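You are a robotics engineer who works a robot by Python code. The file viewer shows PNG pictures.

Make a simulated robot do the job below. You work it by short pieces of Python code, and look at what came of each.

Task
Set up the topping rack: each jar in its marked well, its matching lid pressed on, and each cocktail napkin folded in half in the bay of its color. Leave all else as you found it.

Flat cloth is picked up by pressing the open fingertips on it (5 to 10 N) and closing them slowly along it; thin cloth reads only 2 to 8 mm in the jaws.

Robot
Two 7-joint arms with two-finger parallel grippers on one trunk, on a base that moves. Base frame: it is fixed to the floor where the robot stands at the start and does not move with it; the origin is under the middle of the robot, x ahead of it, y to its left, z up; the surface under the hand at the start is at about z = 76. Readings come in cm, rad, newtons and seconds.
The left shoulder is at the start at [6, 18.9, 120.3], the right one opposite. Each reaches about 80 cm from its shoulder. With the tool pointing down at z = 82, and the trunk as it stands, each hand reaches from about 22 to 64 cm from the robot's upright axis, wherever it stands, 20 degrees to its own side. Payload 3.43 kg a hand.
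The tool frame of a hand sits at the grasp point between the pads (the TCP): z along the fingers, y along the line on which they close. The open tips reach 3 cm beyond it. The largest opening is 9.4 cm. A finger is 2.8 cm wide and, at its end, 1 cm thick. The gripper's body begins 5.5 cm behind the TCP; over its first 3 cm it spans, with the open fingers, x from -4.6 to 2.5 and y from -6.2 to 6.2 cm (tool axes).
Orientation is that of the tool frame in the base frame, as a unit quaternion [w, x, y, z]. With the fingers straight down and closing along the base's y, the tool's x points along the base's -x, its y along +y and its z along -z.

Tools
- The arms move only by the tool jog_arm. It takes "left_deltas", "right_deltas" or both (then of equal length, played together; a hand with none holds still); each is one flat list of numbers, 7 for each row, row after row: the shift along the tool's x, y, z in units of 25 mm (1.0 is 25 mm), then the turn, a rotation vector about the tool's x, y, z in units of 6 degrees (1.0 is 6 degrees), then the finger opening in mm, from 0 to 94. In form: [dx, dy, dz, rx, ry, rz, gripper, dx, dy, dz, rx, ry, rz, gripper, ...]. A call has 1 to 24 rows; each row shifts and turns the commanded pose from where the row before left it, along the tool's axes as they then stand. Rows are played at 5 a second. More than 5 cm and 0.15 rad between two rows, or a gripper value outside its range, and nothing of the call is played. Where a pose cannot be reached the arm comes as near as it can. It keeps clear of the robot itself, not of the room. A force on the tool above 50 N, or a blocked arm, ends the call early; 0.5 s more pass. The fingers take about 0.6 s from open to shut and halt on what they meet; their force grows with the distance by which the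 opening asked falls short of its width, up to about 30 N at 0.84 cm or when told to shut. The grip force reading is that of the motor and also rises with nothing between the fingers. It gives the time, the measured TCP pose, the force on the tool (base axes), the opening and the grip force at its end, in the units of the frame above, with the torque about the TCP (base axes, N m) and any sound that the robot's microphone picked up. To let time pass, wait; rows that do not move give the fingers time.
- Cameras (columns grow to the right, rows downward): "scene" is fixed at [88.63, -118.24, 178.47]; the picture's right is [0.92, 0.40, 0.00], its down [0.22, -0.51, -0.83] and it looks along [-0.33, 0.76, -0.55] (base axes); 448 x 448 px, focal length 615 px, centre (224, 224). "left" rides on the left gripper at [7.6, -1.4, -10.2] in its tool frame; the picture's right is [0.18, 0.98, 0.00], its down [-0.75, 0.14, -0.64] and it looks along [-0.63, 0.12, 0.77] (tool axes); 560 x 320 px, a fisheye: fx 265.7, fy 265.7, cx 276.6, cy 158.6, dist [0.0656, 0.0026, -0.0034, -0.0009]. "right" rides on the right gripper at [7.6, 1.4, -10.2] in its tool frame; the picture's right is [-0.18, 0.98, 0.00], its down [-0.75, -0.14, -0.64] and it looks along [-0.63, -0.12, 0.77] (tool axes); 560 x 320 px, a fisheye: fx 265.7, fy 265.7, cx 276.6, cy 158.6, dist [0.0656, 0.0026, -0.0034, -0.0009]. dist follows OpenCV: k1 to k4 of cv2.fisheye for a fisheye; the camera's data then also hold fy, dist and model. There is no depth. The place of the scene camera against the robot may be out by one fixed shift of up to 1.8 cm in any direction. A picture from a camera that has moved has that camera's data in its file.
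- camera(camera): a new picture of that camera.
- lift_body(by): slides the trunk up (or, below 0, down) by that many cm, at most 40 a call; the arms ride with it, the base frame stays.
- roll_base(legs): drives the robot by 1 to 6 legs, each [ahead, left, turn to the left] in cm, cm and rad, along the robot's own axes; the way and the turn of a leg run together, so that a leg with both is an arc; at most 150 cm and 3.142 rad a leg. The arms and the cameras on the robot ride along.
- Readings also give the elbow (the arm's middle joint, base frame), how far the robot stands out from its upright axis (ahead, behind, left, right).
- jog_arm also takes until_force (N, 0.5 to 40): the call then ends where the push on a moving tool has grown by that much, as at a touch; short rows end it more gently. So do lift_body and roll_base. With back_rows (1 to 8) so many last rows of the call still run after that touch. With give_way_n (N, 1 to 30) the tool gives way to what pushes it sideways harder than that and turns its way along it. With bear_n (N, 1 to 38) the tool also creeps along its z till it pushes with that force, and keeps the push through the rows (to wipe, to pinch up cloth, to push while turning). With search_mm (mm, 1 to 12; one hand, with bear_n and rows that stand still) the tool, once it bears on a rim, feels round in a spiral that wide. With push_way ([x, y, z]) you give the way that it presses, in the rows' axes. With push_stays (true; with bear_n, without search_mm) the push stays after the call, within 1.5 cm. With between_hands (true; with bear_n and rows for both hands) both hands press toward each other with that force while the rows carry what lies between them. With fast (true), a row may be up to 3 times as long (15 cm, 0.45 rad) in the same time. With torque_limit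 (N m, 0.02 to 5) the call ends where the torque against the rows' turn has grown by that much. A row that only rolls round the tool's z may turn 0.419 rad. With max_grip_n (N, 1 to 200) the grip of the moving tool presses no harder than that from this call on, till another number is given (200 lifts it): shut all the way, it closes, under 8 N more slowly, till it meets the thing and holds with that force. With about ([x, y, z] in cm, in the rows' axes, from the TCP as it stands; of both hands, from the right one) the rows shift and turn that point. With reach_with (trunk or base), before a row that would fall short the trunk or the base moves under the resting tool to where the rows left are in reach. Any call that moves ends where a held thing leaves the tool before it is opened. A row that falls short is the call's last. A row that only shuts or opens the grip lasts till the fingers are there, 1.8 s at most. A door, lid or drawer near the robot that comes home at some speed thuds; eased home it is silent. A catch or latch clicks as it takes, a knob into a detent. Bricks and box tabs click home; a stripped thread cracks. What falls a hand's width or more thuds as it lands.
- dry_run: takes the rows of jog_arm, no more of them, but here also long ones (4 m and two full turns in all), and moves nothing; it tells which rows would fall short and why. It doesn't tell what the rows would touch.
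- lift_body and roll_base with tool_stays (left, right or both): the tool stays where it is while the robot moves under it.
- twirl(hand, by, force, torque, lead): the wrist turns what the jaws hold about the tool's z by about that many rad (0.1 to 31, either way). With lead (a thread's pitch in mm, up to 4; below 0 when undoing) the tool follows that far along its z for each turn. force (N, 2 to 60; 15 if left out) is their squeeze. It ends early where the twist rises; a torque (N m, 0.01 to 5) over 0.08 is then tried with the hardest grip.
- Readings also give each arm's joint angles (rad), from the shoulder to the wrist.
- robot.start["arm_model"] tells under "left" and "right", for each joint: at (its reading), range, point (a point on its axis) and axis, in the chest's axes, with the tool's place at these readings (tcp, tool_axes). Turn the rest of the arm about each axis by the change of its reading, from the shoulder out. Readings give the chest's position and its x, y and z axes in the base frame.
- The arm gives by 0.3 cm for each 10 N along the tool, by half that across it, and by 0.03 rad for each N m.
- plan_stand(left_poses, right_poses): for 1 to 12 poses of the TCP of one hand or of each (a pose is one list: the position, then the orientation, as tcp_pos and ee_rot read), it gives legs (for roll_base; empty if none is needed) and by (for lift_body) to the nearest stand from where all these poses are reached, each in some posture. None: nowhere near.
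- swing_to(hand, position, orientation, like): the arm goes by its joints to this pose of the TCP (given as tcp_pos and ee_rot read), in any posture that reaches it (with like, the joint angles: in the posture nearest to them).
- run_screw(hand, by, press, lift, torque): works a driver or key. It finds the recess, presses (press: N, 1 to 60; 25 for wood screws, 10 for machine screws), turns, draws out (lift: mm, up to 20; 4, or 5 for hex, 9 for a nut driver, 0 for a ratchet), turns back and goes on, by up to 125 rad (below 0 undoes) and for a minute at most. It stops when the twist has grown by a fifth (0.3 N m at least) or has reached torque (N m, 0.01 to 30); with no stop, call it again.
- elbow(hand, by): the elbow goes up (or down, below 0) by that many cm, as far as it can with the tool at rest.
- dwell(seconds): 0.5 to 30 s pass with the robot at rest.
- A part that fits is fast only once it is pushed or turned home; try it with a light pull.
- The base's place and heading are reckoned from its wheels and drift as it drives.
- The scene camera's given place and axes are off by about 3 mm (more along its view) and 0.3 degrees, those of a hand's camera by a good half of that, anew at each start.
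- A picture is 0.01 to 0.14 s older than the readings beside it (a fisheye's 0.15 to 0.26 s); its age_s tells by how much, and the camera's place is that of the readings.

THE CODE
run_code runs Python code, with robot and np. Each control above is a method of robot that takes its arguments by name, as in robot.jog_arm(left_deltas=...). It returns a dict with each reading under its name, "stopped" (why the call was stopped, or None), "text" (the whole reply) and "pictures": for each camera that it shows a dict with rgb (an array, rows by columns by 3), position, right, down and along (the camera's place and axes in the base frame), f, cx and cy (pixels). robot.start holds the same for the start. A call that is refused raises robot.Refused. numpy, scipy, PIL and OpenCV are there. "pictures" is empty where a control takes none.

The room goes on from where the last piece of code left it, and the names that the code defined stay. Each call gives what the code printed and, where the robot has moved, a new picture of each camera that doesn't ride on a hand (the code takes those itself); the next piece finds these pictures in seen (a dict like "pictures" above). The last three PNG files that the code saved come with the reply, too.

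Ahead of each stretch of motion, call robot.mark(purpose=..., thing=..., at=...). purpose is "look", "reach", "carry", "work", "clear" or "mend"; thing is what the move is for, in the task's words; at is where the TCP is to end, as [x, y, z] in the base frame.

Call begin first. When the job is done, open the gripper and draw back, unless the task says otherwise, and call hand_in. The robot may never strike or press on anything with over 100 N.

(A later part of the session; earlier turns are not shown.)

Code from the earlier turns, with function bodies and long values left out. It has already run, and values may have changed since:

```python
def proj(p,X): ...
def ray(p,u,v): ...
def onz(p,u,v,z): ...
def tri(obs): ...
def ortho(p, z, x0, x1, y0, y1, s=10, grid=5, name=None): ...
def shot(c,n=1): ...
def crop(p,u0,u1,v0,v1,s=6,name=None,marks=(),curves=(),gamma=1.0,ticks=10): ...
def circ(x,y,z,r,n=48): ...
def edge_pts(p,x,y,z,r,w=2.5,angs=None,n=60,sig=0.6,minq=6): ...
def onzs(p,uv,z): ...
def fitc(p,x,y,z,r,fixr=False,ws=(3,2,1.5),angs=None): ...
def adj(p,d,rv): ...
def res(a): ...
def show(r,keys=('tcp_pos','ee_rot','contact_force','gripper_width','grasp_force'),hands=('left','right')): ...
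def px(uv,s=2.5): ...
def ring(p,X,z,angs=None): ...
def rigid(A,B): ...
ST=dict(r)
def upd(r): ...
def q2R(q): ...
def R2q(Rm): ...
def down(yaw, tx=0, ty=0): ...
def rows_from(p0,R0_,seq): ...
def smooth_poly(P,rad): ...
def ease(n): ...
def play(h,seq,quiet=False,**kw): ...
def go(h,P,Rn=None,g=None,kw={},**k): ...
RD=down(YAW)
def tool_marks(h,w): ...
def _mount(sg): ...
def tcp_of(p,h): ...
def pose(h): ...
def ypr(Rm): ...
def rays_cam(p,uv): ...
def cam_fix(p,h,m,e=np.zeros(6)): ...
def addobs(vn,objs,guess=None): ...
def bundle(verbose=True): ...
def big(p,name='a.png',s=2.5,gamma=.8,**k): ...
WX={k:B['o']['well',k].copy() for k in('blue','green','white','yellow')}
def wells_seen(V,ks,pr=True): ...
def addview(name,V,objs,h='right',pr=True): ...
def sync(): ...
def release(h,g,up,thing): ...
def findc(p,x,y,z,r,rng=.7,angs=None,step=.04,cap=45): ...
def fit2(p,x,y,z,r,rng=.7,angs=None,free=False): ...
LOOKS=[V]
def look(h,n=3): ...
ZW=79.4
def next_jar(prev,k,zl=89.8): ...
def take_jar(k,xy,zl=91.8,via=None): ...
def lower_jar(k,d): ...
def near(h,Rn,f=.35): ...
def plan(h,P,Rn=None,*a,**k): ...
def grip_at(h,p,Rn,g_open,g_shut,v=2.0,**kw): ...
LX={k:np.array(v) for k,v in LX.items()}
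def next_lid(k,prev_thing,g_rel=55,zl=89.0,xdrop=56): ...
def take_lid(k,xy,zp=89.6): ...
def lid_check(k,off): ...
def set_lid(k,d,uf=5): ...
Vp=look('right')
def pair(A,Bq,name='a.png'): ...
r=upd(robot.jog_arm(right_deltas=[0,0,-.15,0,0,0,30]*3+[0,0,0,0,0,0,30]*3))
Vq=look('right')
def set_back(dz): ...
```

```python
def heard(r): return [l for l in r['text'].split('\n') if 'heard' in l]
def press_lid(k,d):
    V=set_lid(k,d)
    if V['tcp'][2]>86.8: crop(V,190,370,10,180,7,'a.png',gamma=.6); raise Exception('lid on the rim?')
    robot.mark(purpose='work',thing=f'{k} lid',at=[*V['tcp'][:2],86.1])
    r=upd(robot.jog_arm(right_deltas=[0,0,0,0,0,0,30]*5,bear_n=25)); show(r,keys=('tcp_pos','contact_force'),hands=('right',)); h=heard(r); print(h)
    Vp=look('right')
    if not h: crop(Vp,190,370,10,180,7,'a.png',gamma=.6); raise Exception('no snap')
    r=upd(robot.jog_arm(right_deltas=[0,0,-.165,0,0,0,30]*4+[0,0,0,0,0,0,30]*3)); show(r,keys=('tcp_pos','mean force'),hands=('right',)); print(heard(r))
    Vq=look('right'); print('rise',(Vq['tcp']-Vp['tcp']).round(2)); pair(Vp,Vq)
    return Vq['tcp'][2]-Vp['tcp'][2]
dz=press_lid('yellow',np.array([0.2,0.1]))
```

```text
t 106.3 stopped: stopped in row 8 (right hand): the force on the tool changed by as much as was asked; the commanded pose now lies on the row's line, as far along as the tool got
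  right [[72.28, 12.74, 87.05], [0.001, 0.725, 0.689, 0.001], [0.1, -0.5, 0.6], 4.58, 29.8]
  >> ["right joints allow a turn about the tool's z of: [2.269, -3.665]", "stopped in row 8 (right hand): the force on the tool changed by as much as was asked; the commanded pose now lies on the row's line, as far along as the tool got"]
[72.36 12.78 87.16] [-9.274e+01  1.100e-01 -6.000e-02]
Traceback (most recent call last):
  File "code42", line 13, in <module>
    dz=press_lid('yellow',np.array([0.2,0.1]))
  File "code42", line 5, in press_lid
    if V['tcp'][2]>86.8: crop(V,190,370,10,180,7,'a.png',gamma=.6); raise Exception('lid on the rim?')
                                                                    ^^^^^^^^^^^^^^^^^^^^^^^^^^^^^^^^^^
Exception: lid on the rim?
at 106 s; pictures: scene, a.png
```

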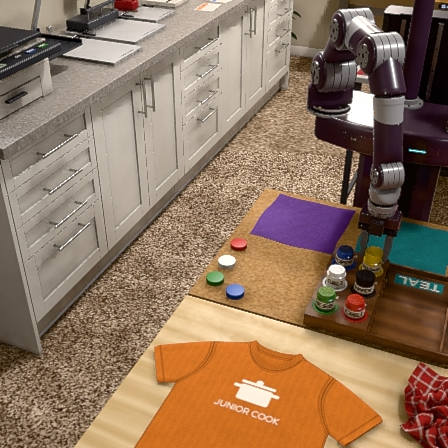

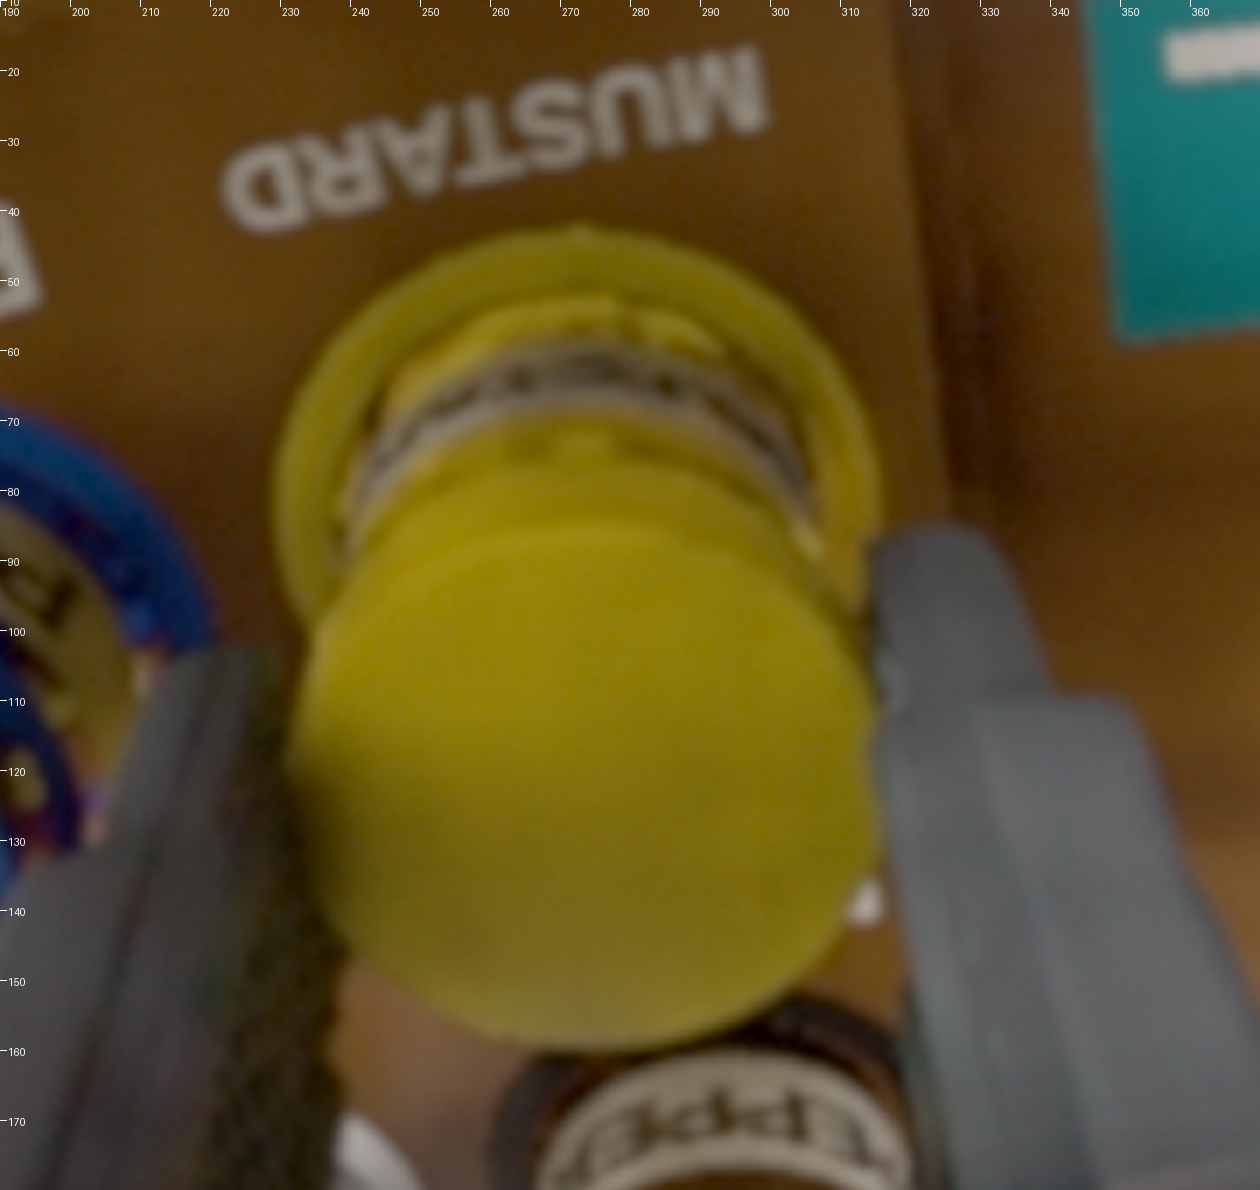

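```python
V=LOOKS[-1]; t=V['tcp']
def rel(V,k):
    t=V['tcp']
    cl=fit2(V,t[0],t[1],t[2]-2.0,2.33,rng=.4,angs=np.r_[35:146:4,215:326:4],free=True)
    cw=fit2(V,*WX[k],ZW,3.13,angs=np.arange(4,178,3),rng=.4,free=True)
    print('lid',cl,(cl[0][:2]-t[:2]).round(2),'\nring',cw,(cw[0][:2]-t[:2]).round(2),'d',(cw[0][:2]-cl[0][:2]).round(2)); return cl[0],cw[0]
cl,cw=rel(V,'yellow')
for q in LOOKS:
    if abs(q['tcp'][2]-86.37)<.02: rel(q,'black')
crop(V,210,340,30,170,9,'a.png',gamma=.8,curves=[circ(*cl),circ(*cw),circ(*cw[:2],81.9,2.26),circ(*cl[:2],t[2]-3.3,2.33)])
```

```text
lid (array([72.33572142, 12.57581067, 85.15500955,  2.28951096]), 0.013, 25) [-0.02 -0.21] 
ring (array([72.1768252 , 12.60068617, 79.4       ,  3.16874465]), 0.012, 58) [-0.18 -0.18] d [-0.16  0.02]
lid (array([71.77334481,  3.56783792, 84.37204214,  2.33394412]), 0.014, 52) [-0.04 -0.14] 
ring (array([71.72214104,  3.50849019, 79.4       ,  3.12833193]), 0.012, 58) [-0.09 -0.2 ] d [-0.05 -0.06]
at 106 s; pictures: a.png
```

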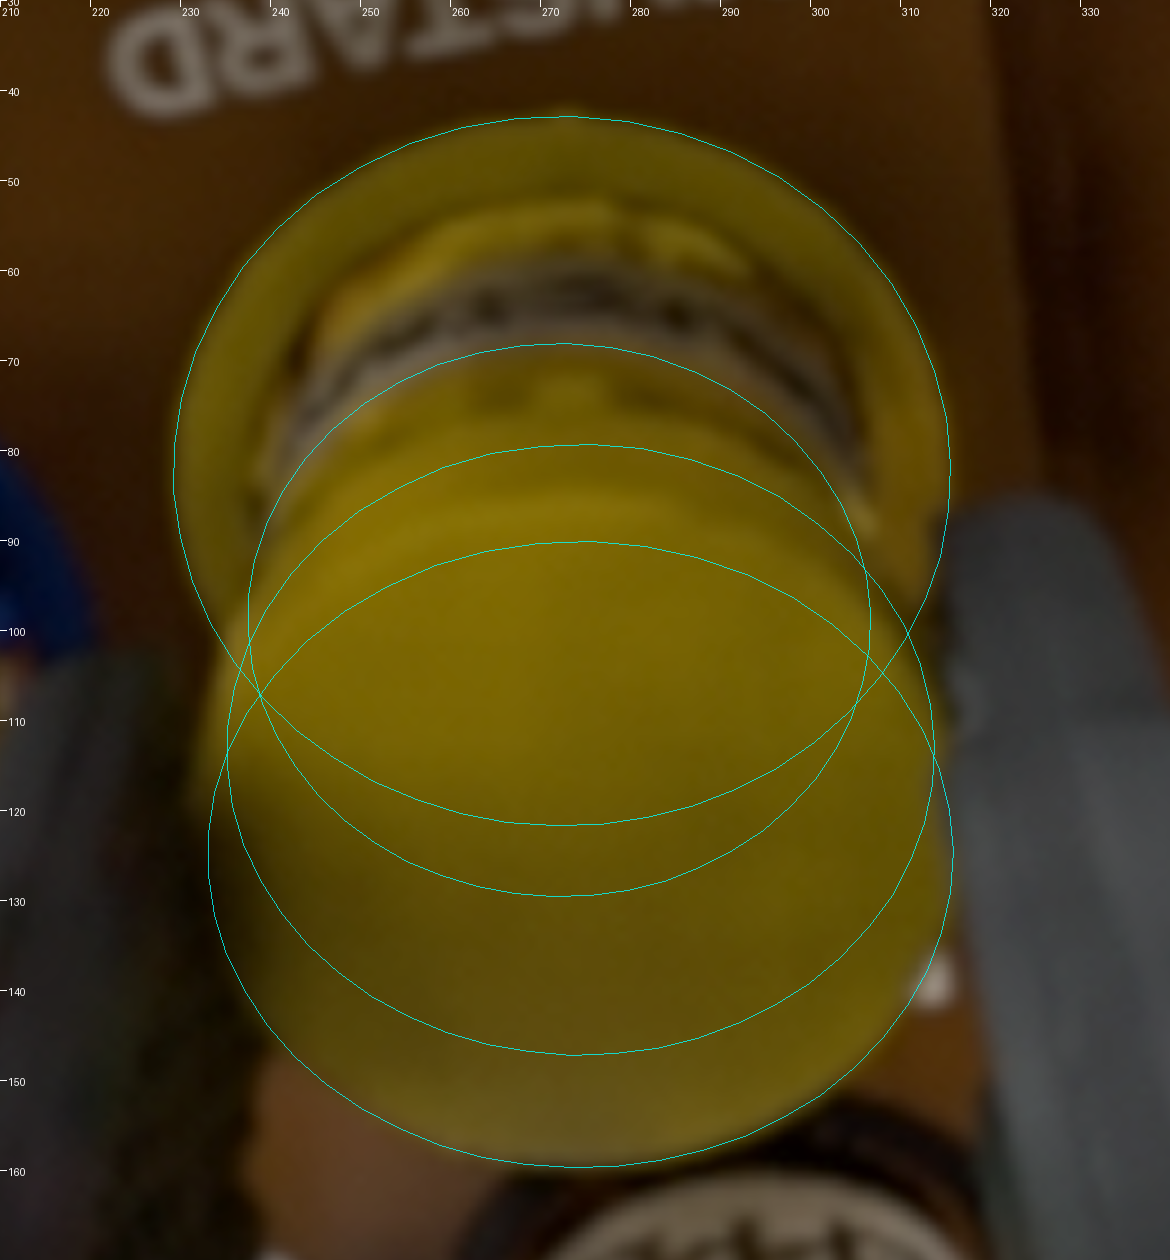

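```python
def nudge_lid(k,d):
    p,Rm=pose('right'); xy=p[:2]+d; robot.mark(purpose='mend',thing=f'{k} lid',at=[*xy,86.2])
    seq=[(np.r_[xy,p[2]+dz],Rm,30) for dz in (.08,.0,-.25,-.5,-.75,-1.0,-1.25,-1.5)]
    play('right',seq,until_force=5)
    V=look('right'); print(V['tcp'].round(2),ypr(V['Rt'])); return V
def press_home(k,V):
    if V['tcp'][2]>86.8: crop(V,190,370,10,180,7,'a.png',gamma=.6); rel(V,k); raise Exception('lid on the rim?')
    robot.mark(purpose='work',thing=f'{k} lid',at=[*V['tcp'][:2],86.1])
    r=upd(robot.jog_arm(right_deltas=[0,0,0,0,0,0,30]*5,bear_n=25)); show(r,keys=('tcp_pos','contact_force'),hands=('right',)); h=heard(r); print(h)
    Vp=look('right')
    if not h: crop(Vp,190,370,10,180,7,'a.png',gamma=.6); raise Exception('no snap')
    r=upd(robot.jog_arm(right_deltas=[0,0,-.165,0,0,0,30]*4+[0,0,0,0,0,0,30]*3)); show(r,keys=('tcp_pos','mean force'),hands=('right',)); print(heard(r))
    Vq=look('right'); print('rise',(Vq['tcp']-Vp['tcp']).round(2)); pair(Vp,Vq)
    return Vq['tcp'][2]-Vp['tcp'][2]
V=nudge_lid('yellow',np.array([-0.14,-0.09])); dz=press_home('yellow',V)
```

```text
t 108.3 stopped: stopped in row 8 (right hand): the force on the tool changed by as much as was asked; the commanded pose now lies on the row's line, as far along as the tool got
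  right [[72.15, 12.62, 86.18], [0.001, 0.724, 0.69, 0.001], [0.4, 0.1, 1.5], 4.58, 30.0]
  >> ["right joints allow a turn about the tool's z of: [2.269, -3.665]", "stopped in row 8 (right hand): the force on the tool changed by as much as was asked; the commanded pose now lies on the row's line, as far along as the tool got"]
[72.27 12.83 86.32] [-92.73   0.11  -0.11]
t 109.4 stopped: None
  right [[72.09, 12.57, 85.93], [-3.0, -2.3, 22.1]]
['heard: snap']
t 110.9 stopped: None
  right [[72.2, 12.76, 86.68], [-0.1, -0.26, -1.22]]
[]
rise [-0.01  0.28  0.93]
at 111 s; pictures: scene, a.png
```

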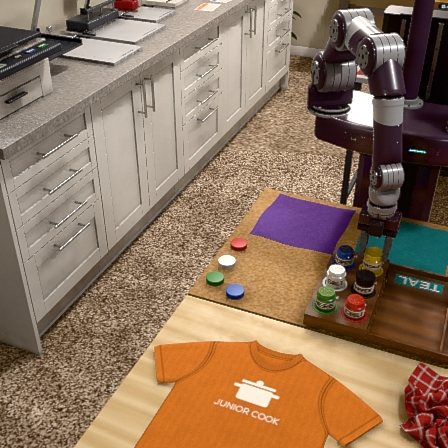

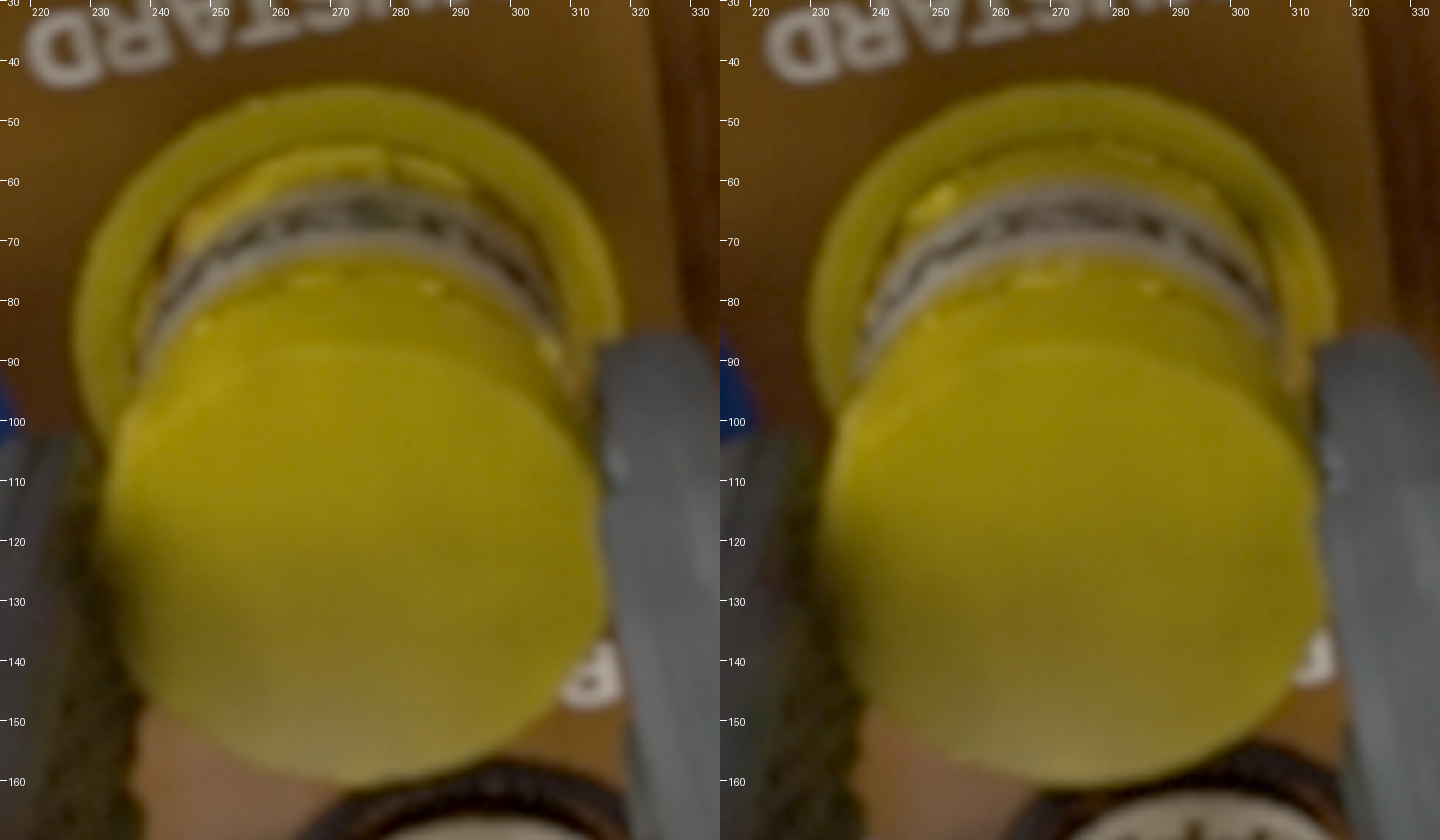

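```python
set_back(0.75)
LX['red']=np.array([35.45,14.55])
V,c=next_lid('red','yellow lid',g_rel=56,zl=89.6)
```

```text
t 111.6 stopped: None
  right [[72.13, 12.67, 85.93], [0.4, 0.0, -1.4]]
t 116.6 stopped: None
  right [[35.25, 14.55, 81.74], [0.001, 0.724, 0.69, 0.0], [0.3, 0.1, -0.2], 5.71, 0.1]
  >> ["right joints allow a turn about the tool's z of: [6.283, -2.443]"]
[35.44 14.65 81.86] [-92.69   0.16  -0.16]
lid [35.45 14.55] (array([35.34157797, 14.62102177, 77.25      ,  2.32413389]), 0.011, 56)
at 117 s; pictures: scene, b.png
```

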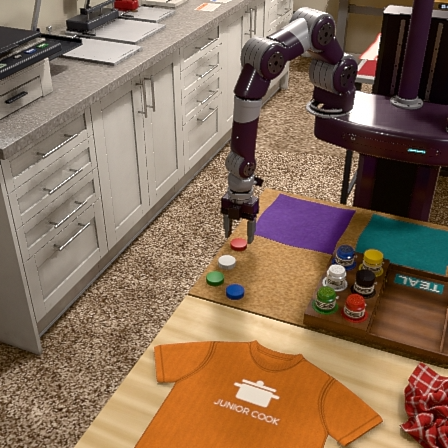

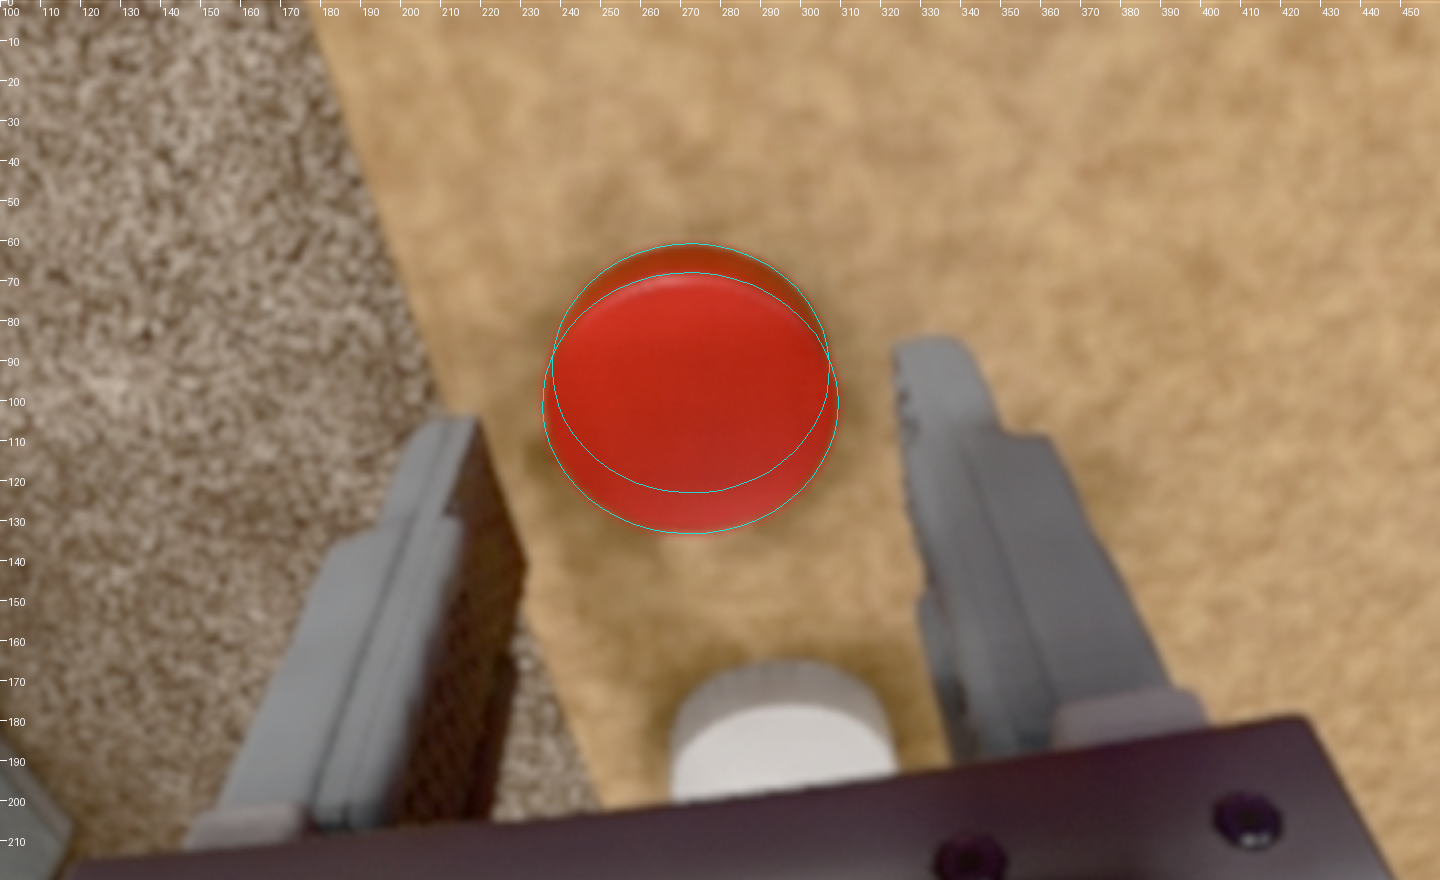

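```python
def take_lid(k,xy,zp=88.0):
    grip_at('right',[*xy,79.25],RD,57,30,v=1.4)
    V=look('right',3); t=V['tcp']; c=fit2(V,t[0],t[1],t[2]-2.0,2.33,rng=.6,angs=np.r_[35:146:4,215:326:4],free=True); off=c[0][:2]-t[:2]
    print('tcp',t.round(2),'in hand',off.round(2),c)
    crop(V,210,340,50,170,6,'a.png',curves=[circ(*c[0]),circ(*c[0][:2],t[2]-3.3,c[0][3])],gamma=.7)
    if not(4.3<ST['right_gripper_width']<4.9) or np.abs(off).max()>.5: big(V); raise Exception('grip odd')
    robot.mark(purpose='carry',thing=f'{k} lid',at=[*WX[k],86.3])
    w=WX[k]-off; f=(54-t[0])/(w[0]-t[0]); mid=t[:2]+(w-t[:2])*f
    go('right',[[t[0],t[1],83.5],[*mid,90.6],[*w,90.6],[*w,zp]],RD,rad=[3,5,1.3],v=2.9)
    V=look('right',4); t=V['tcp']; print(t.round(2),ypr(V['Rt']))
    cl,cw=rel(V,k); d=cw[:2]-t[:2]-off; print('d by first fit',d.round(2))
    crop(V,190,370,10,180,7,'b.png',curves=[circ(*(t[:2]+off),t[2]-2,2.33),circ(*cw),circ(*cw[:2],81.9,2.26)],gamma=.6)
    return V,d
def set_lid(k,d,uf=5):
    p,Rm=pose('right'); xy=p[:2]+d
    seq=[(np.r_[xy,z],Rm,30) for z in (p[2]-.15,87.5,87.2,86.9,86.6,86.3,86.0,85.75,85.5)]
    play('right',seq,until_force=uf)
    V=look('right'); print(V['tcp'].round(2),ypr(V['Rt'])); return V
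V,d=take_lid('red',[35.36,14.58])
```

```text
t 118.2 stopped: None
  right [[35.29, 14.47, 79.01], [0.001, 0.724, 0.69, 0.0], [-0.4, 0.5, 0.4], 4.62, 29.9]
  >> ["right joints allow a turn about the tool's z of: [6.283, -5.236]"]
tcp [35.23 14.54 79.27] in hand [-0.01 -0.06] (array([35.22338393, 14.47694389, 77.26948373,  2.34915864]), 0.008, 55)
t 123.2 stopped: None
  right [[71.66, -5.96, 88.03], [0.0, 0.724, 0.689, -0.002], [-0.6, 0.2, -1.2], 4.62, 30.0]
  >> ["right joints allow a turn about the tool's z of: [2.443, -3.316]"]
[71.63 -5.72 87.93] [-9.272e+01 -7.000e-02 -1.100e-01]
lid (array([71.61064936, -5.77950195, 85.92653416,  2.33170753]), 0.013, 53) [-0.02 -0.06] 
ring (array([71.40294787, -5.61453565, 79.4       ,  3.12000515]), 0.013, 58) [-0.23  0.11] d [-0.21  0.16]
d by first fit [-0.22  0.17]
at 123 s; pictures: scene, a.png, b.png
```

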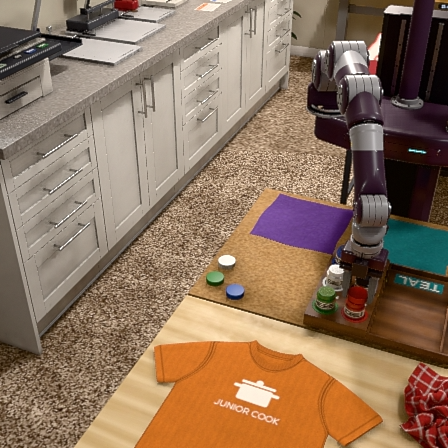

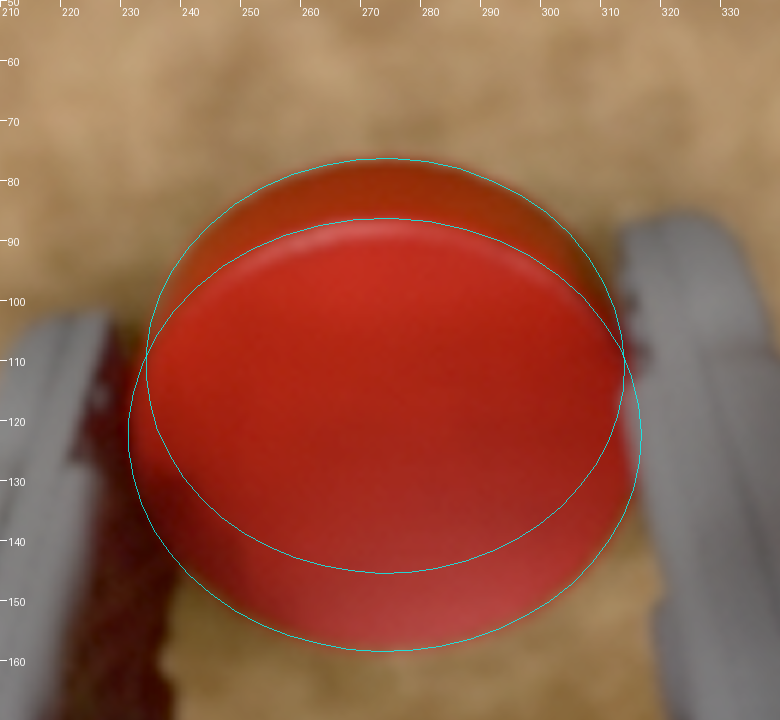

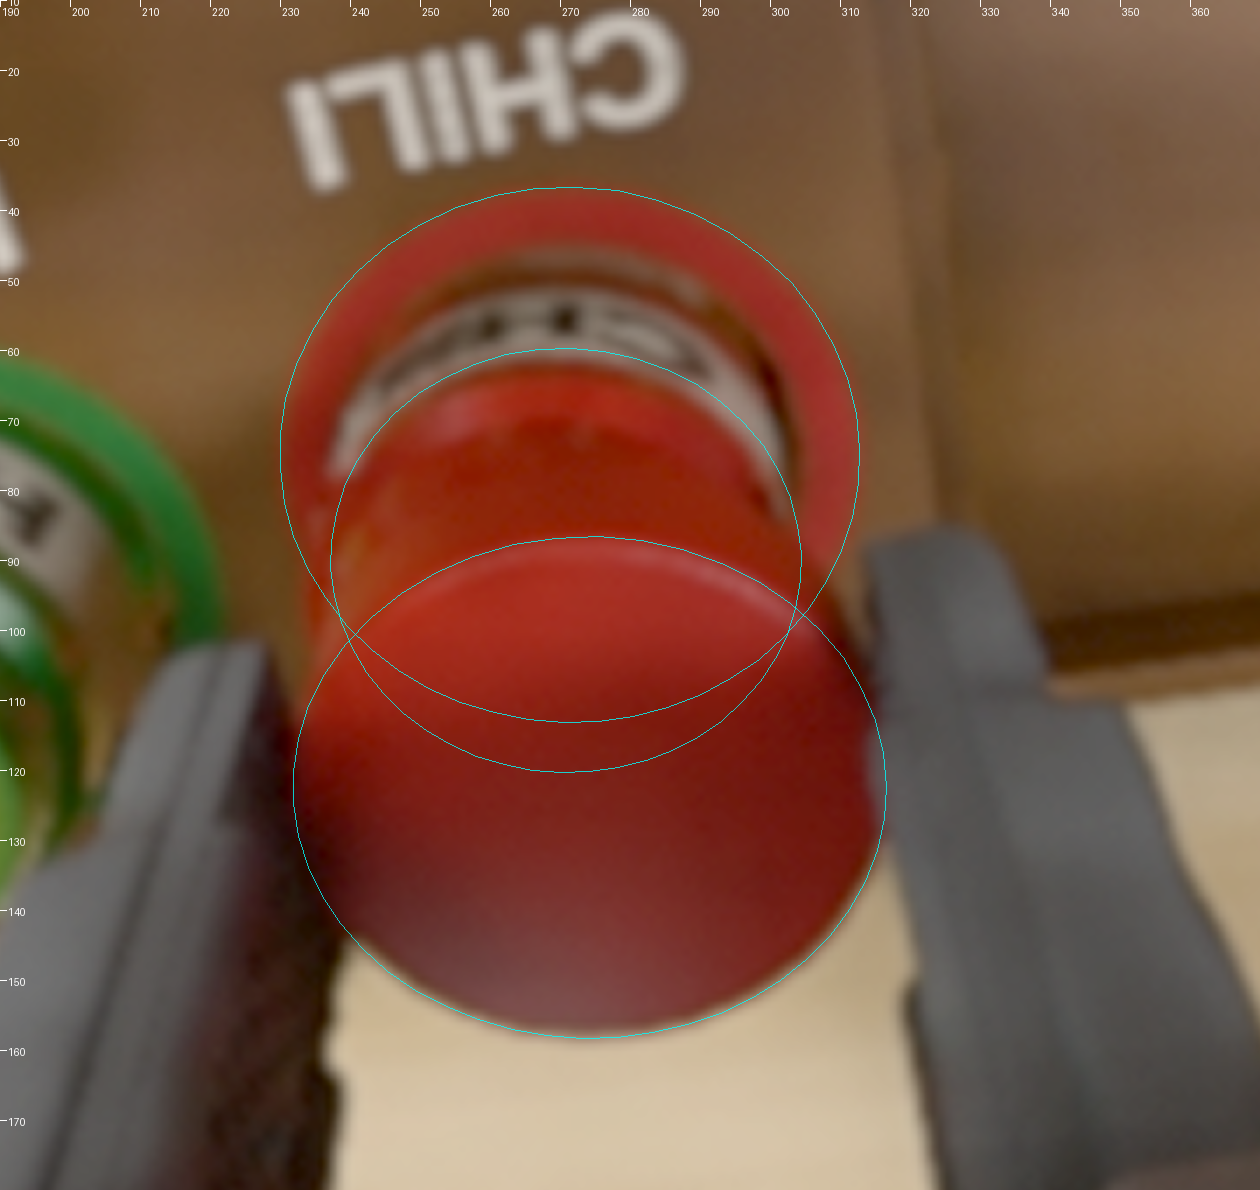

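```python
ZLB=81.75
def label_fit(V,xy,z,rng=.25): return fit2(V,*xy,z,2.27,rng=rng,angs=np.arange(25,156,2.5))
for q in LOOKS[-14:]:
    t=q['tcp']
    if 85.8<t[2]<86.25 and t[0]>70:
        k='black' if t[1]<8 else 'yellow'
        cl=fit2(q,t[0],t[1]-.1,t[2]-2.0,2.34,rng=.25,angs=np.r_[35:146:4,215:326:4])[0]
        cw=fit2(q,*WX[k],ZW,3.13,angs=np.arange(4,178,3),rng=.4,free=True)[0]
        lb=label_fit(q,cl[:2],ZLB,.2); print(k,t.round(2),'lid',(cl[:2]-t[:2]).round(2),'ring',(cw[:2]-t[:2]).round(2),'label',(lb[0][:2]-t[:2]).round(2),lb[1:])
t=V['tcp']; lb=label_fit(V,t[:2]+[-.25,.1],ZLB,.2); print((lb[0][:2]-t[:2]).round(2),lb)
crop(V,220,330,30,110,10,'b.png',curves=[circ(*lb[0])],gamma=.6)
```

```text
black [72.01  3.72 86.16] lid [-0.04 -0.14] ring [-0.13 -0.18] label [-0.01 -0.15] (0.011, 49)
black [72.    3.72 86.16] lid [-0.03 -0.14] ring [-0.12 -0.19] label [-0.   -0.15] (0.01, 49)
yellow [72.17 12.66 86.  ] lid [ 0.01 -0.19] ring [-0.08 -0.01] label [-0.03 -0.06] (0.016, 38)
[-0.36 -0.01] (array([71.27374295, -5.73409225, 81.75      ,  2.27      ]), 0.017, 47)
at 123 s; pictures: b.png
```

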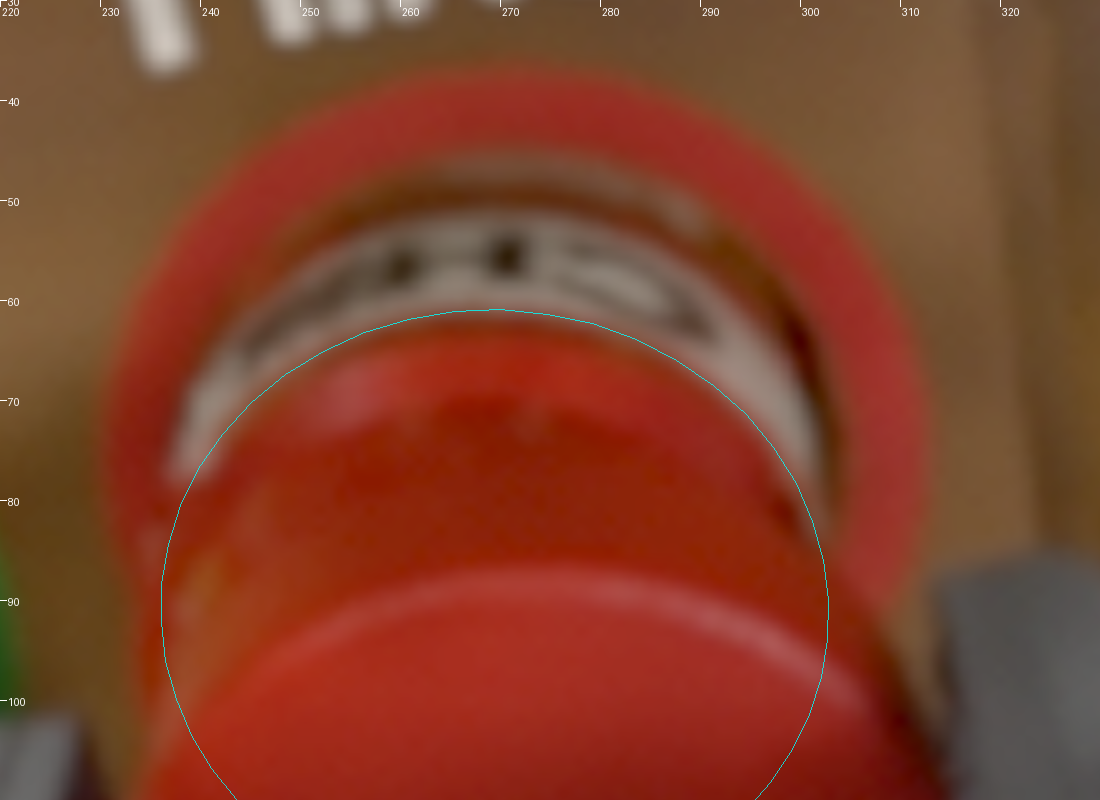

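```python
V=set_lid('red',np.array([-0.32,0.07])); dz=press_home('red',V)
```

```text
t 125.4 stopped: stopped in row 8 (right hand): the force on the tool changed by as much as was asked; the commanded pose now lies on the row's line, as far along as the tool got
  right [[71.39, -5.75, 86.18], [0.0, 0.724, 0.689, -0.002], [-0.7, -0.2, 0.0], 4.62, 29.9]
  >> ["right joints allow a turn about the tool's z of: [2.443, -3.316]", "stopped in row 8 (right hand): the force on the tool changed by as much as was asked; the commanded pose now lies on the row's line, as far along as the tool got"]
[71.5  -5.77 86.3 ] [-9.273e+01 -3.000e-02 -1.000e-01]
t 126.6 stopped: None
  right [[71.3, -5.93, 85.97], [-4.2, 2.3, 22.4]]
['heard: snap']
t 128.1 stopped: None
  right [[71.31, -5.78, 86.41], [0.28, 0.33, -1.44]]
[]
rise [-0.01  0.11  0.55]
at 128 s; pictures: scene, a.png
```

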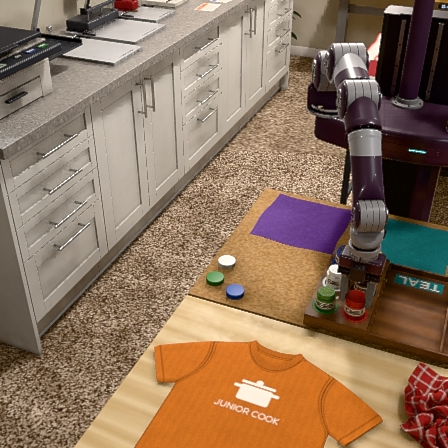

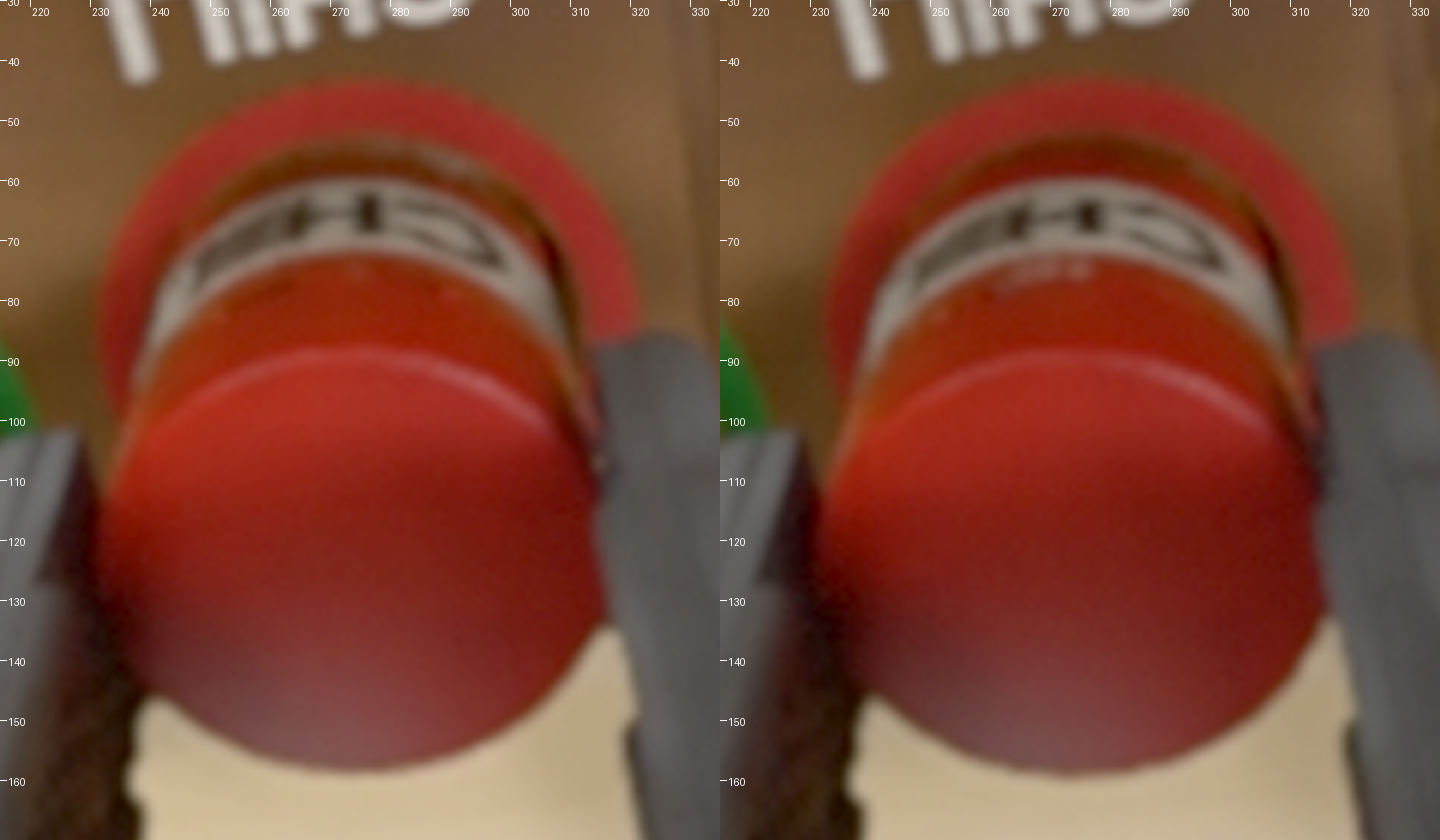

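```python
set_back(0.52)
LX['blue']=np.array([41.6,-5.05])
V,c=next_lid('blue','red lid',g_rel=56,zl=89.6)
```

```text
t 128.9 stopped: None
  right [[71.44, -5.7, 85.98], [0.0, -0.3, -1.8]]
t 133.1 stopped: None
  right [[41.43, -5.16, 81.84], [0.0, 0.724, 0.69, -0.001], [0.0, 0.0, 0.9], 5.71, 0.0]
  >> ["right joints allow a turn about the tool's z of: [3.142, -2.793]"]
[41.4  -4.96 81.97] [-9.266e+01 -7.000e-02 -7.000e-02]
lid [41.6  -5.05] (array([41.4647497 , -4.93248299, 77.25      ,  2.31731231]), 0.012, 58)
at 133 s; pictures: scene, b.png
```

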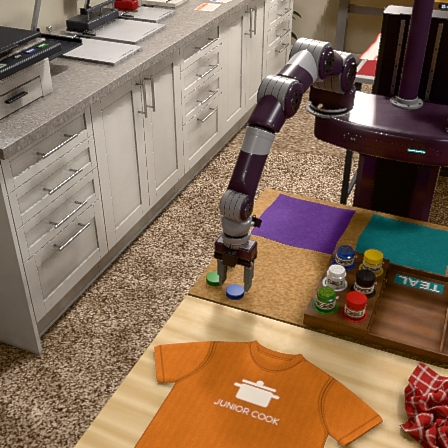

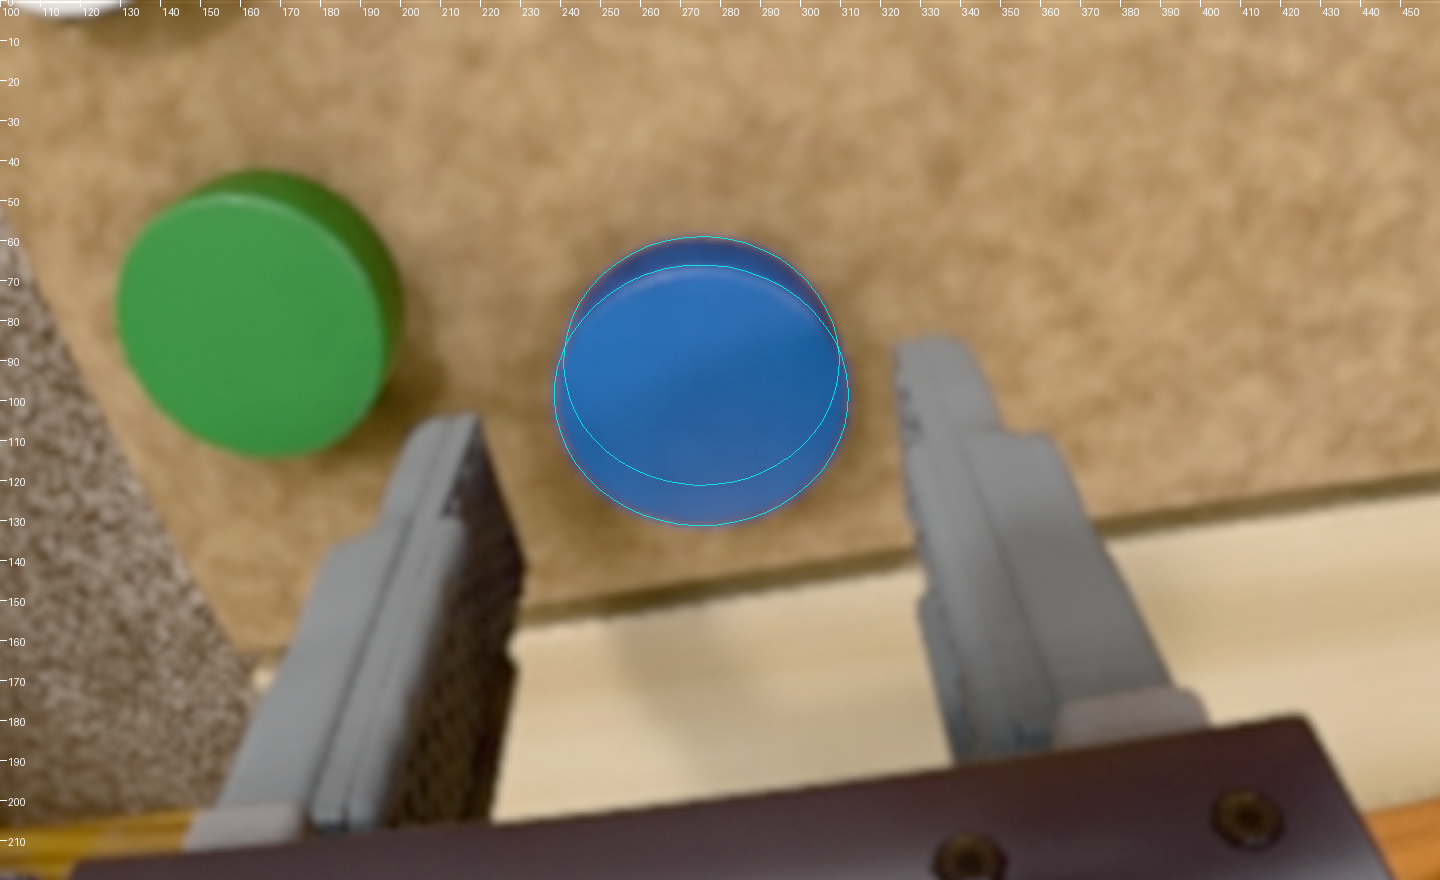

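```python
def aim(V,k,d):
    t=V['tcp']; cw=fit2(V,*WX[k],ZW,3.13,angs=np.arange(4,178,3),rng=.4,free=True)[0]
    lb=label_fit(V,cw[:2],ZLB,.2); dd=d+lb[0][:2]-cw[:2]; print('label - ring',(lb[0][:2]-cw[:2]).round(2),lb[1:],'=> d',dd.round(2))
    crop(V,220,330,25,110,10,'c.png',curves=[circ(*lb[0]),circ(*cw)],gamma=.6); return dd
V,d=take_lid('blue',[41.48,-4.97]); dd=aim(V,'blue',d)
```

```text
t 134.8 stopped: None
  right [[41.4, -5.23, 79.25], [0.0, 0.724, 0.69, -0.001], [-0.5, 0.2, 1.1], 4.56, 30.2]
  >> ["right joints allow a turn about the tool's z of: [3.142, -2.793]"]
tcp [41.46 -5.1  79.41] in hand [0.01 0.07] (array([41.46467741, -5.03021157, 77.40583047,  2.32666158]), 0.009, 55)
t 138.7 stopped: None
  right [[65.31, 12.87, 87.6], [0.0, 0.724, 0.69, 0.0], [-0.7, 0.3, -0.3], 4.56, 29.4]
  >> ["right joints allow a turn about the tool's z of: [2.443, -3.491]"]
[65.39 12.88 87.78] [-9.263e+01 -1.000e-02 -5.000e-02]
lid (array([65.39894832, 12.95956103, 85.77637861,  2.32331154]), 0.009, 45) [0.01 0.07] 
ring (array([65.03326231, 12.88271308, 79.4       ,  3.12851177]), 0.011, 58) [-0.36 -0.  ] d [-0.37 -0.08]
d by first fit [-0.37 -0.07]
label - ring [0.06 0.06] (0.017, 50) => d [-0.3  -0.02]
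at 139 s; pictures: scene, a.png, b.png, c.png
```

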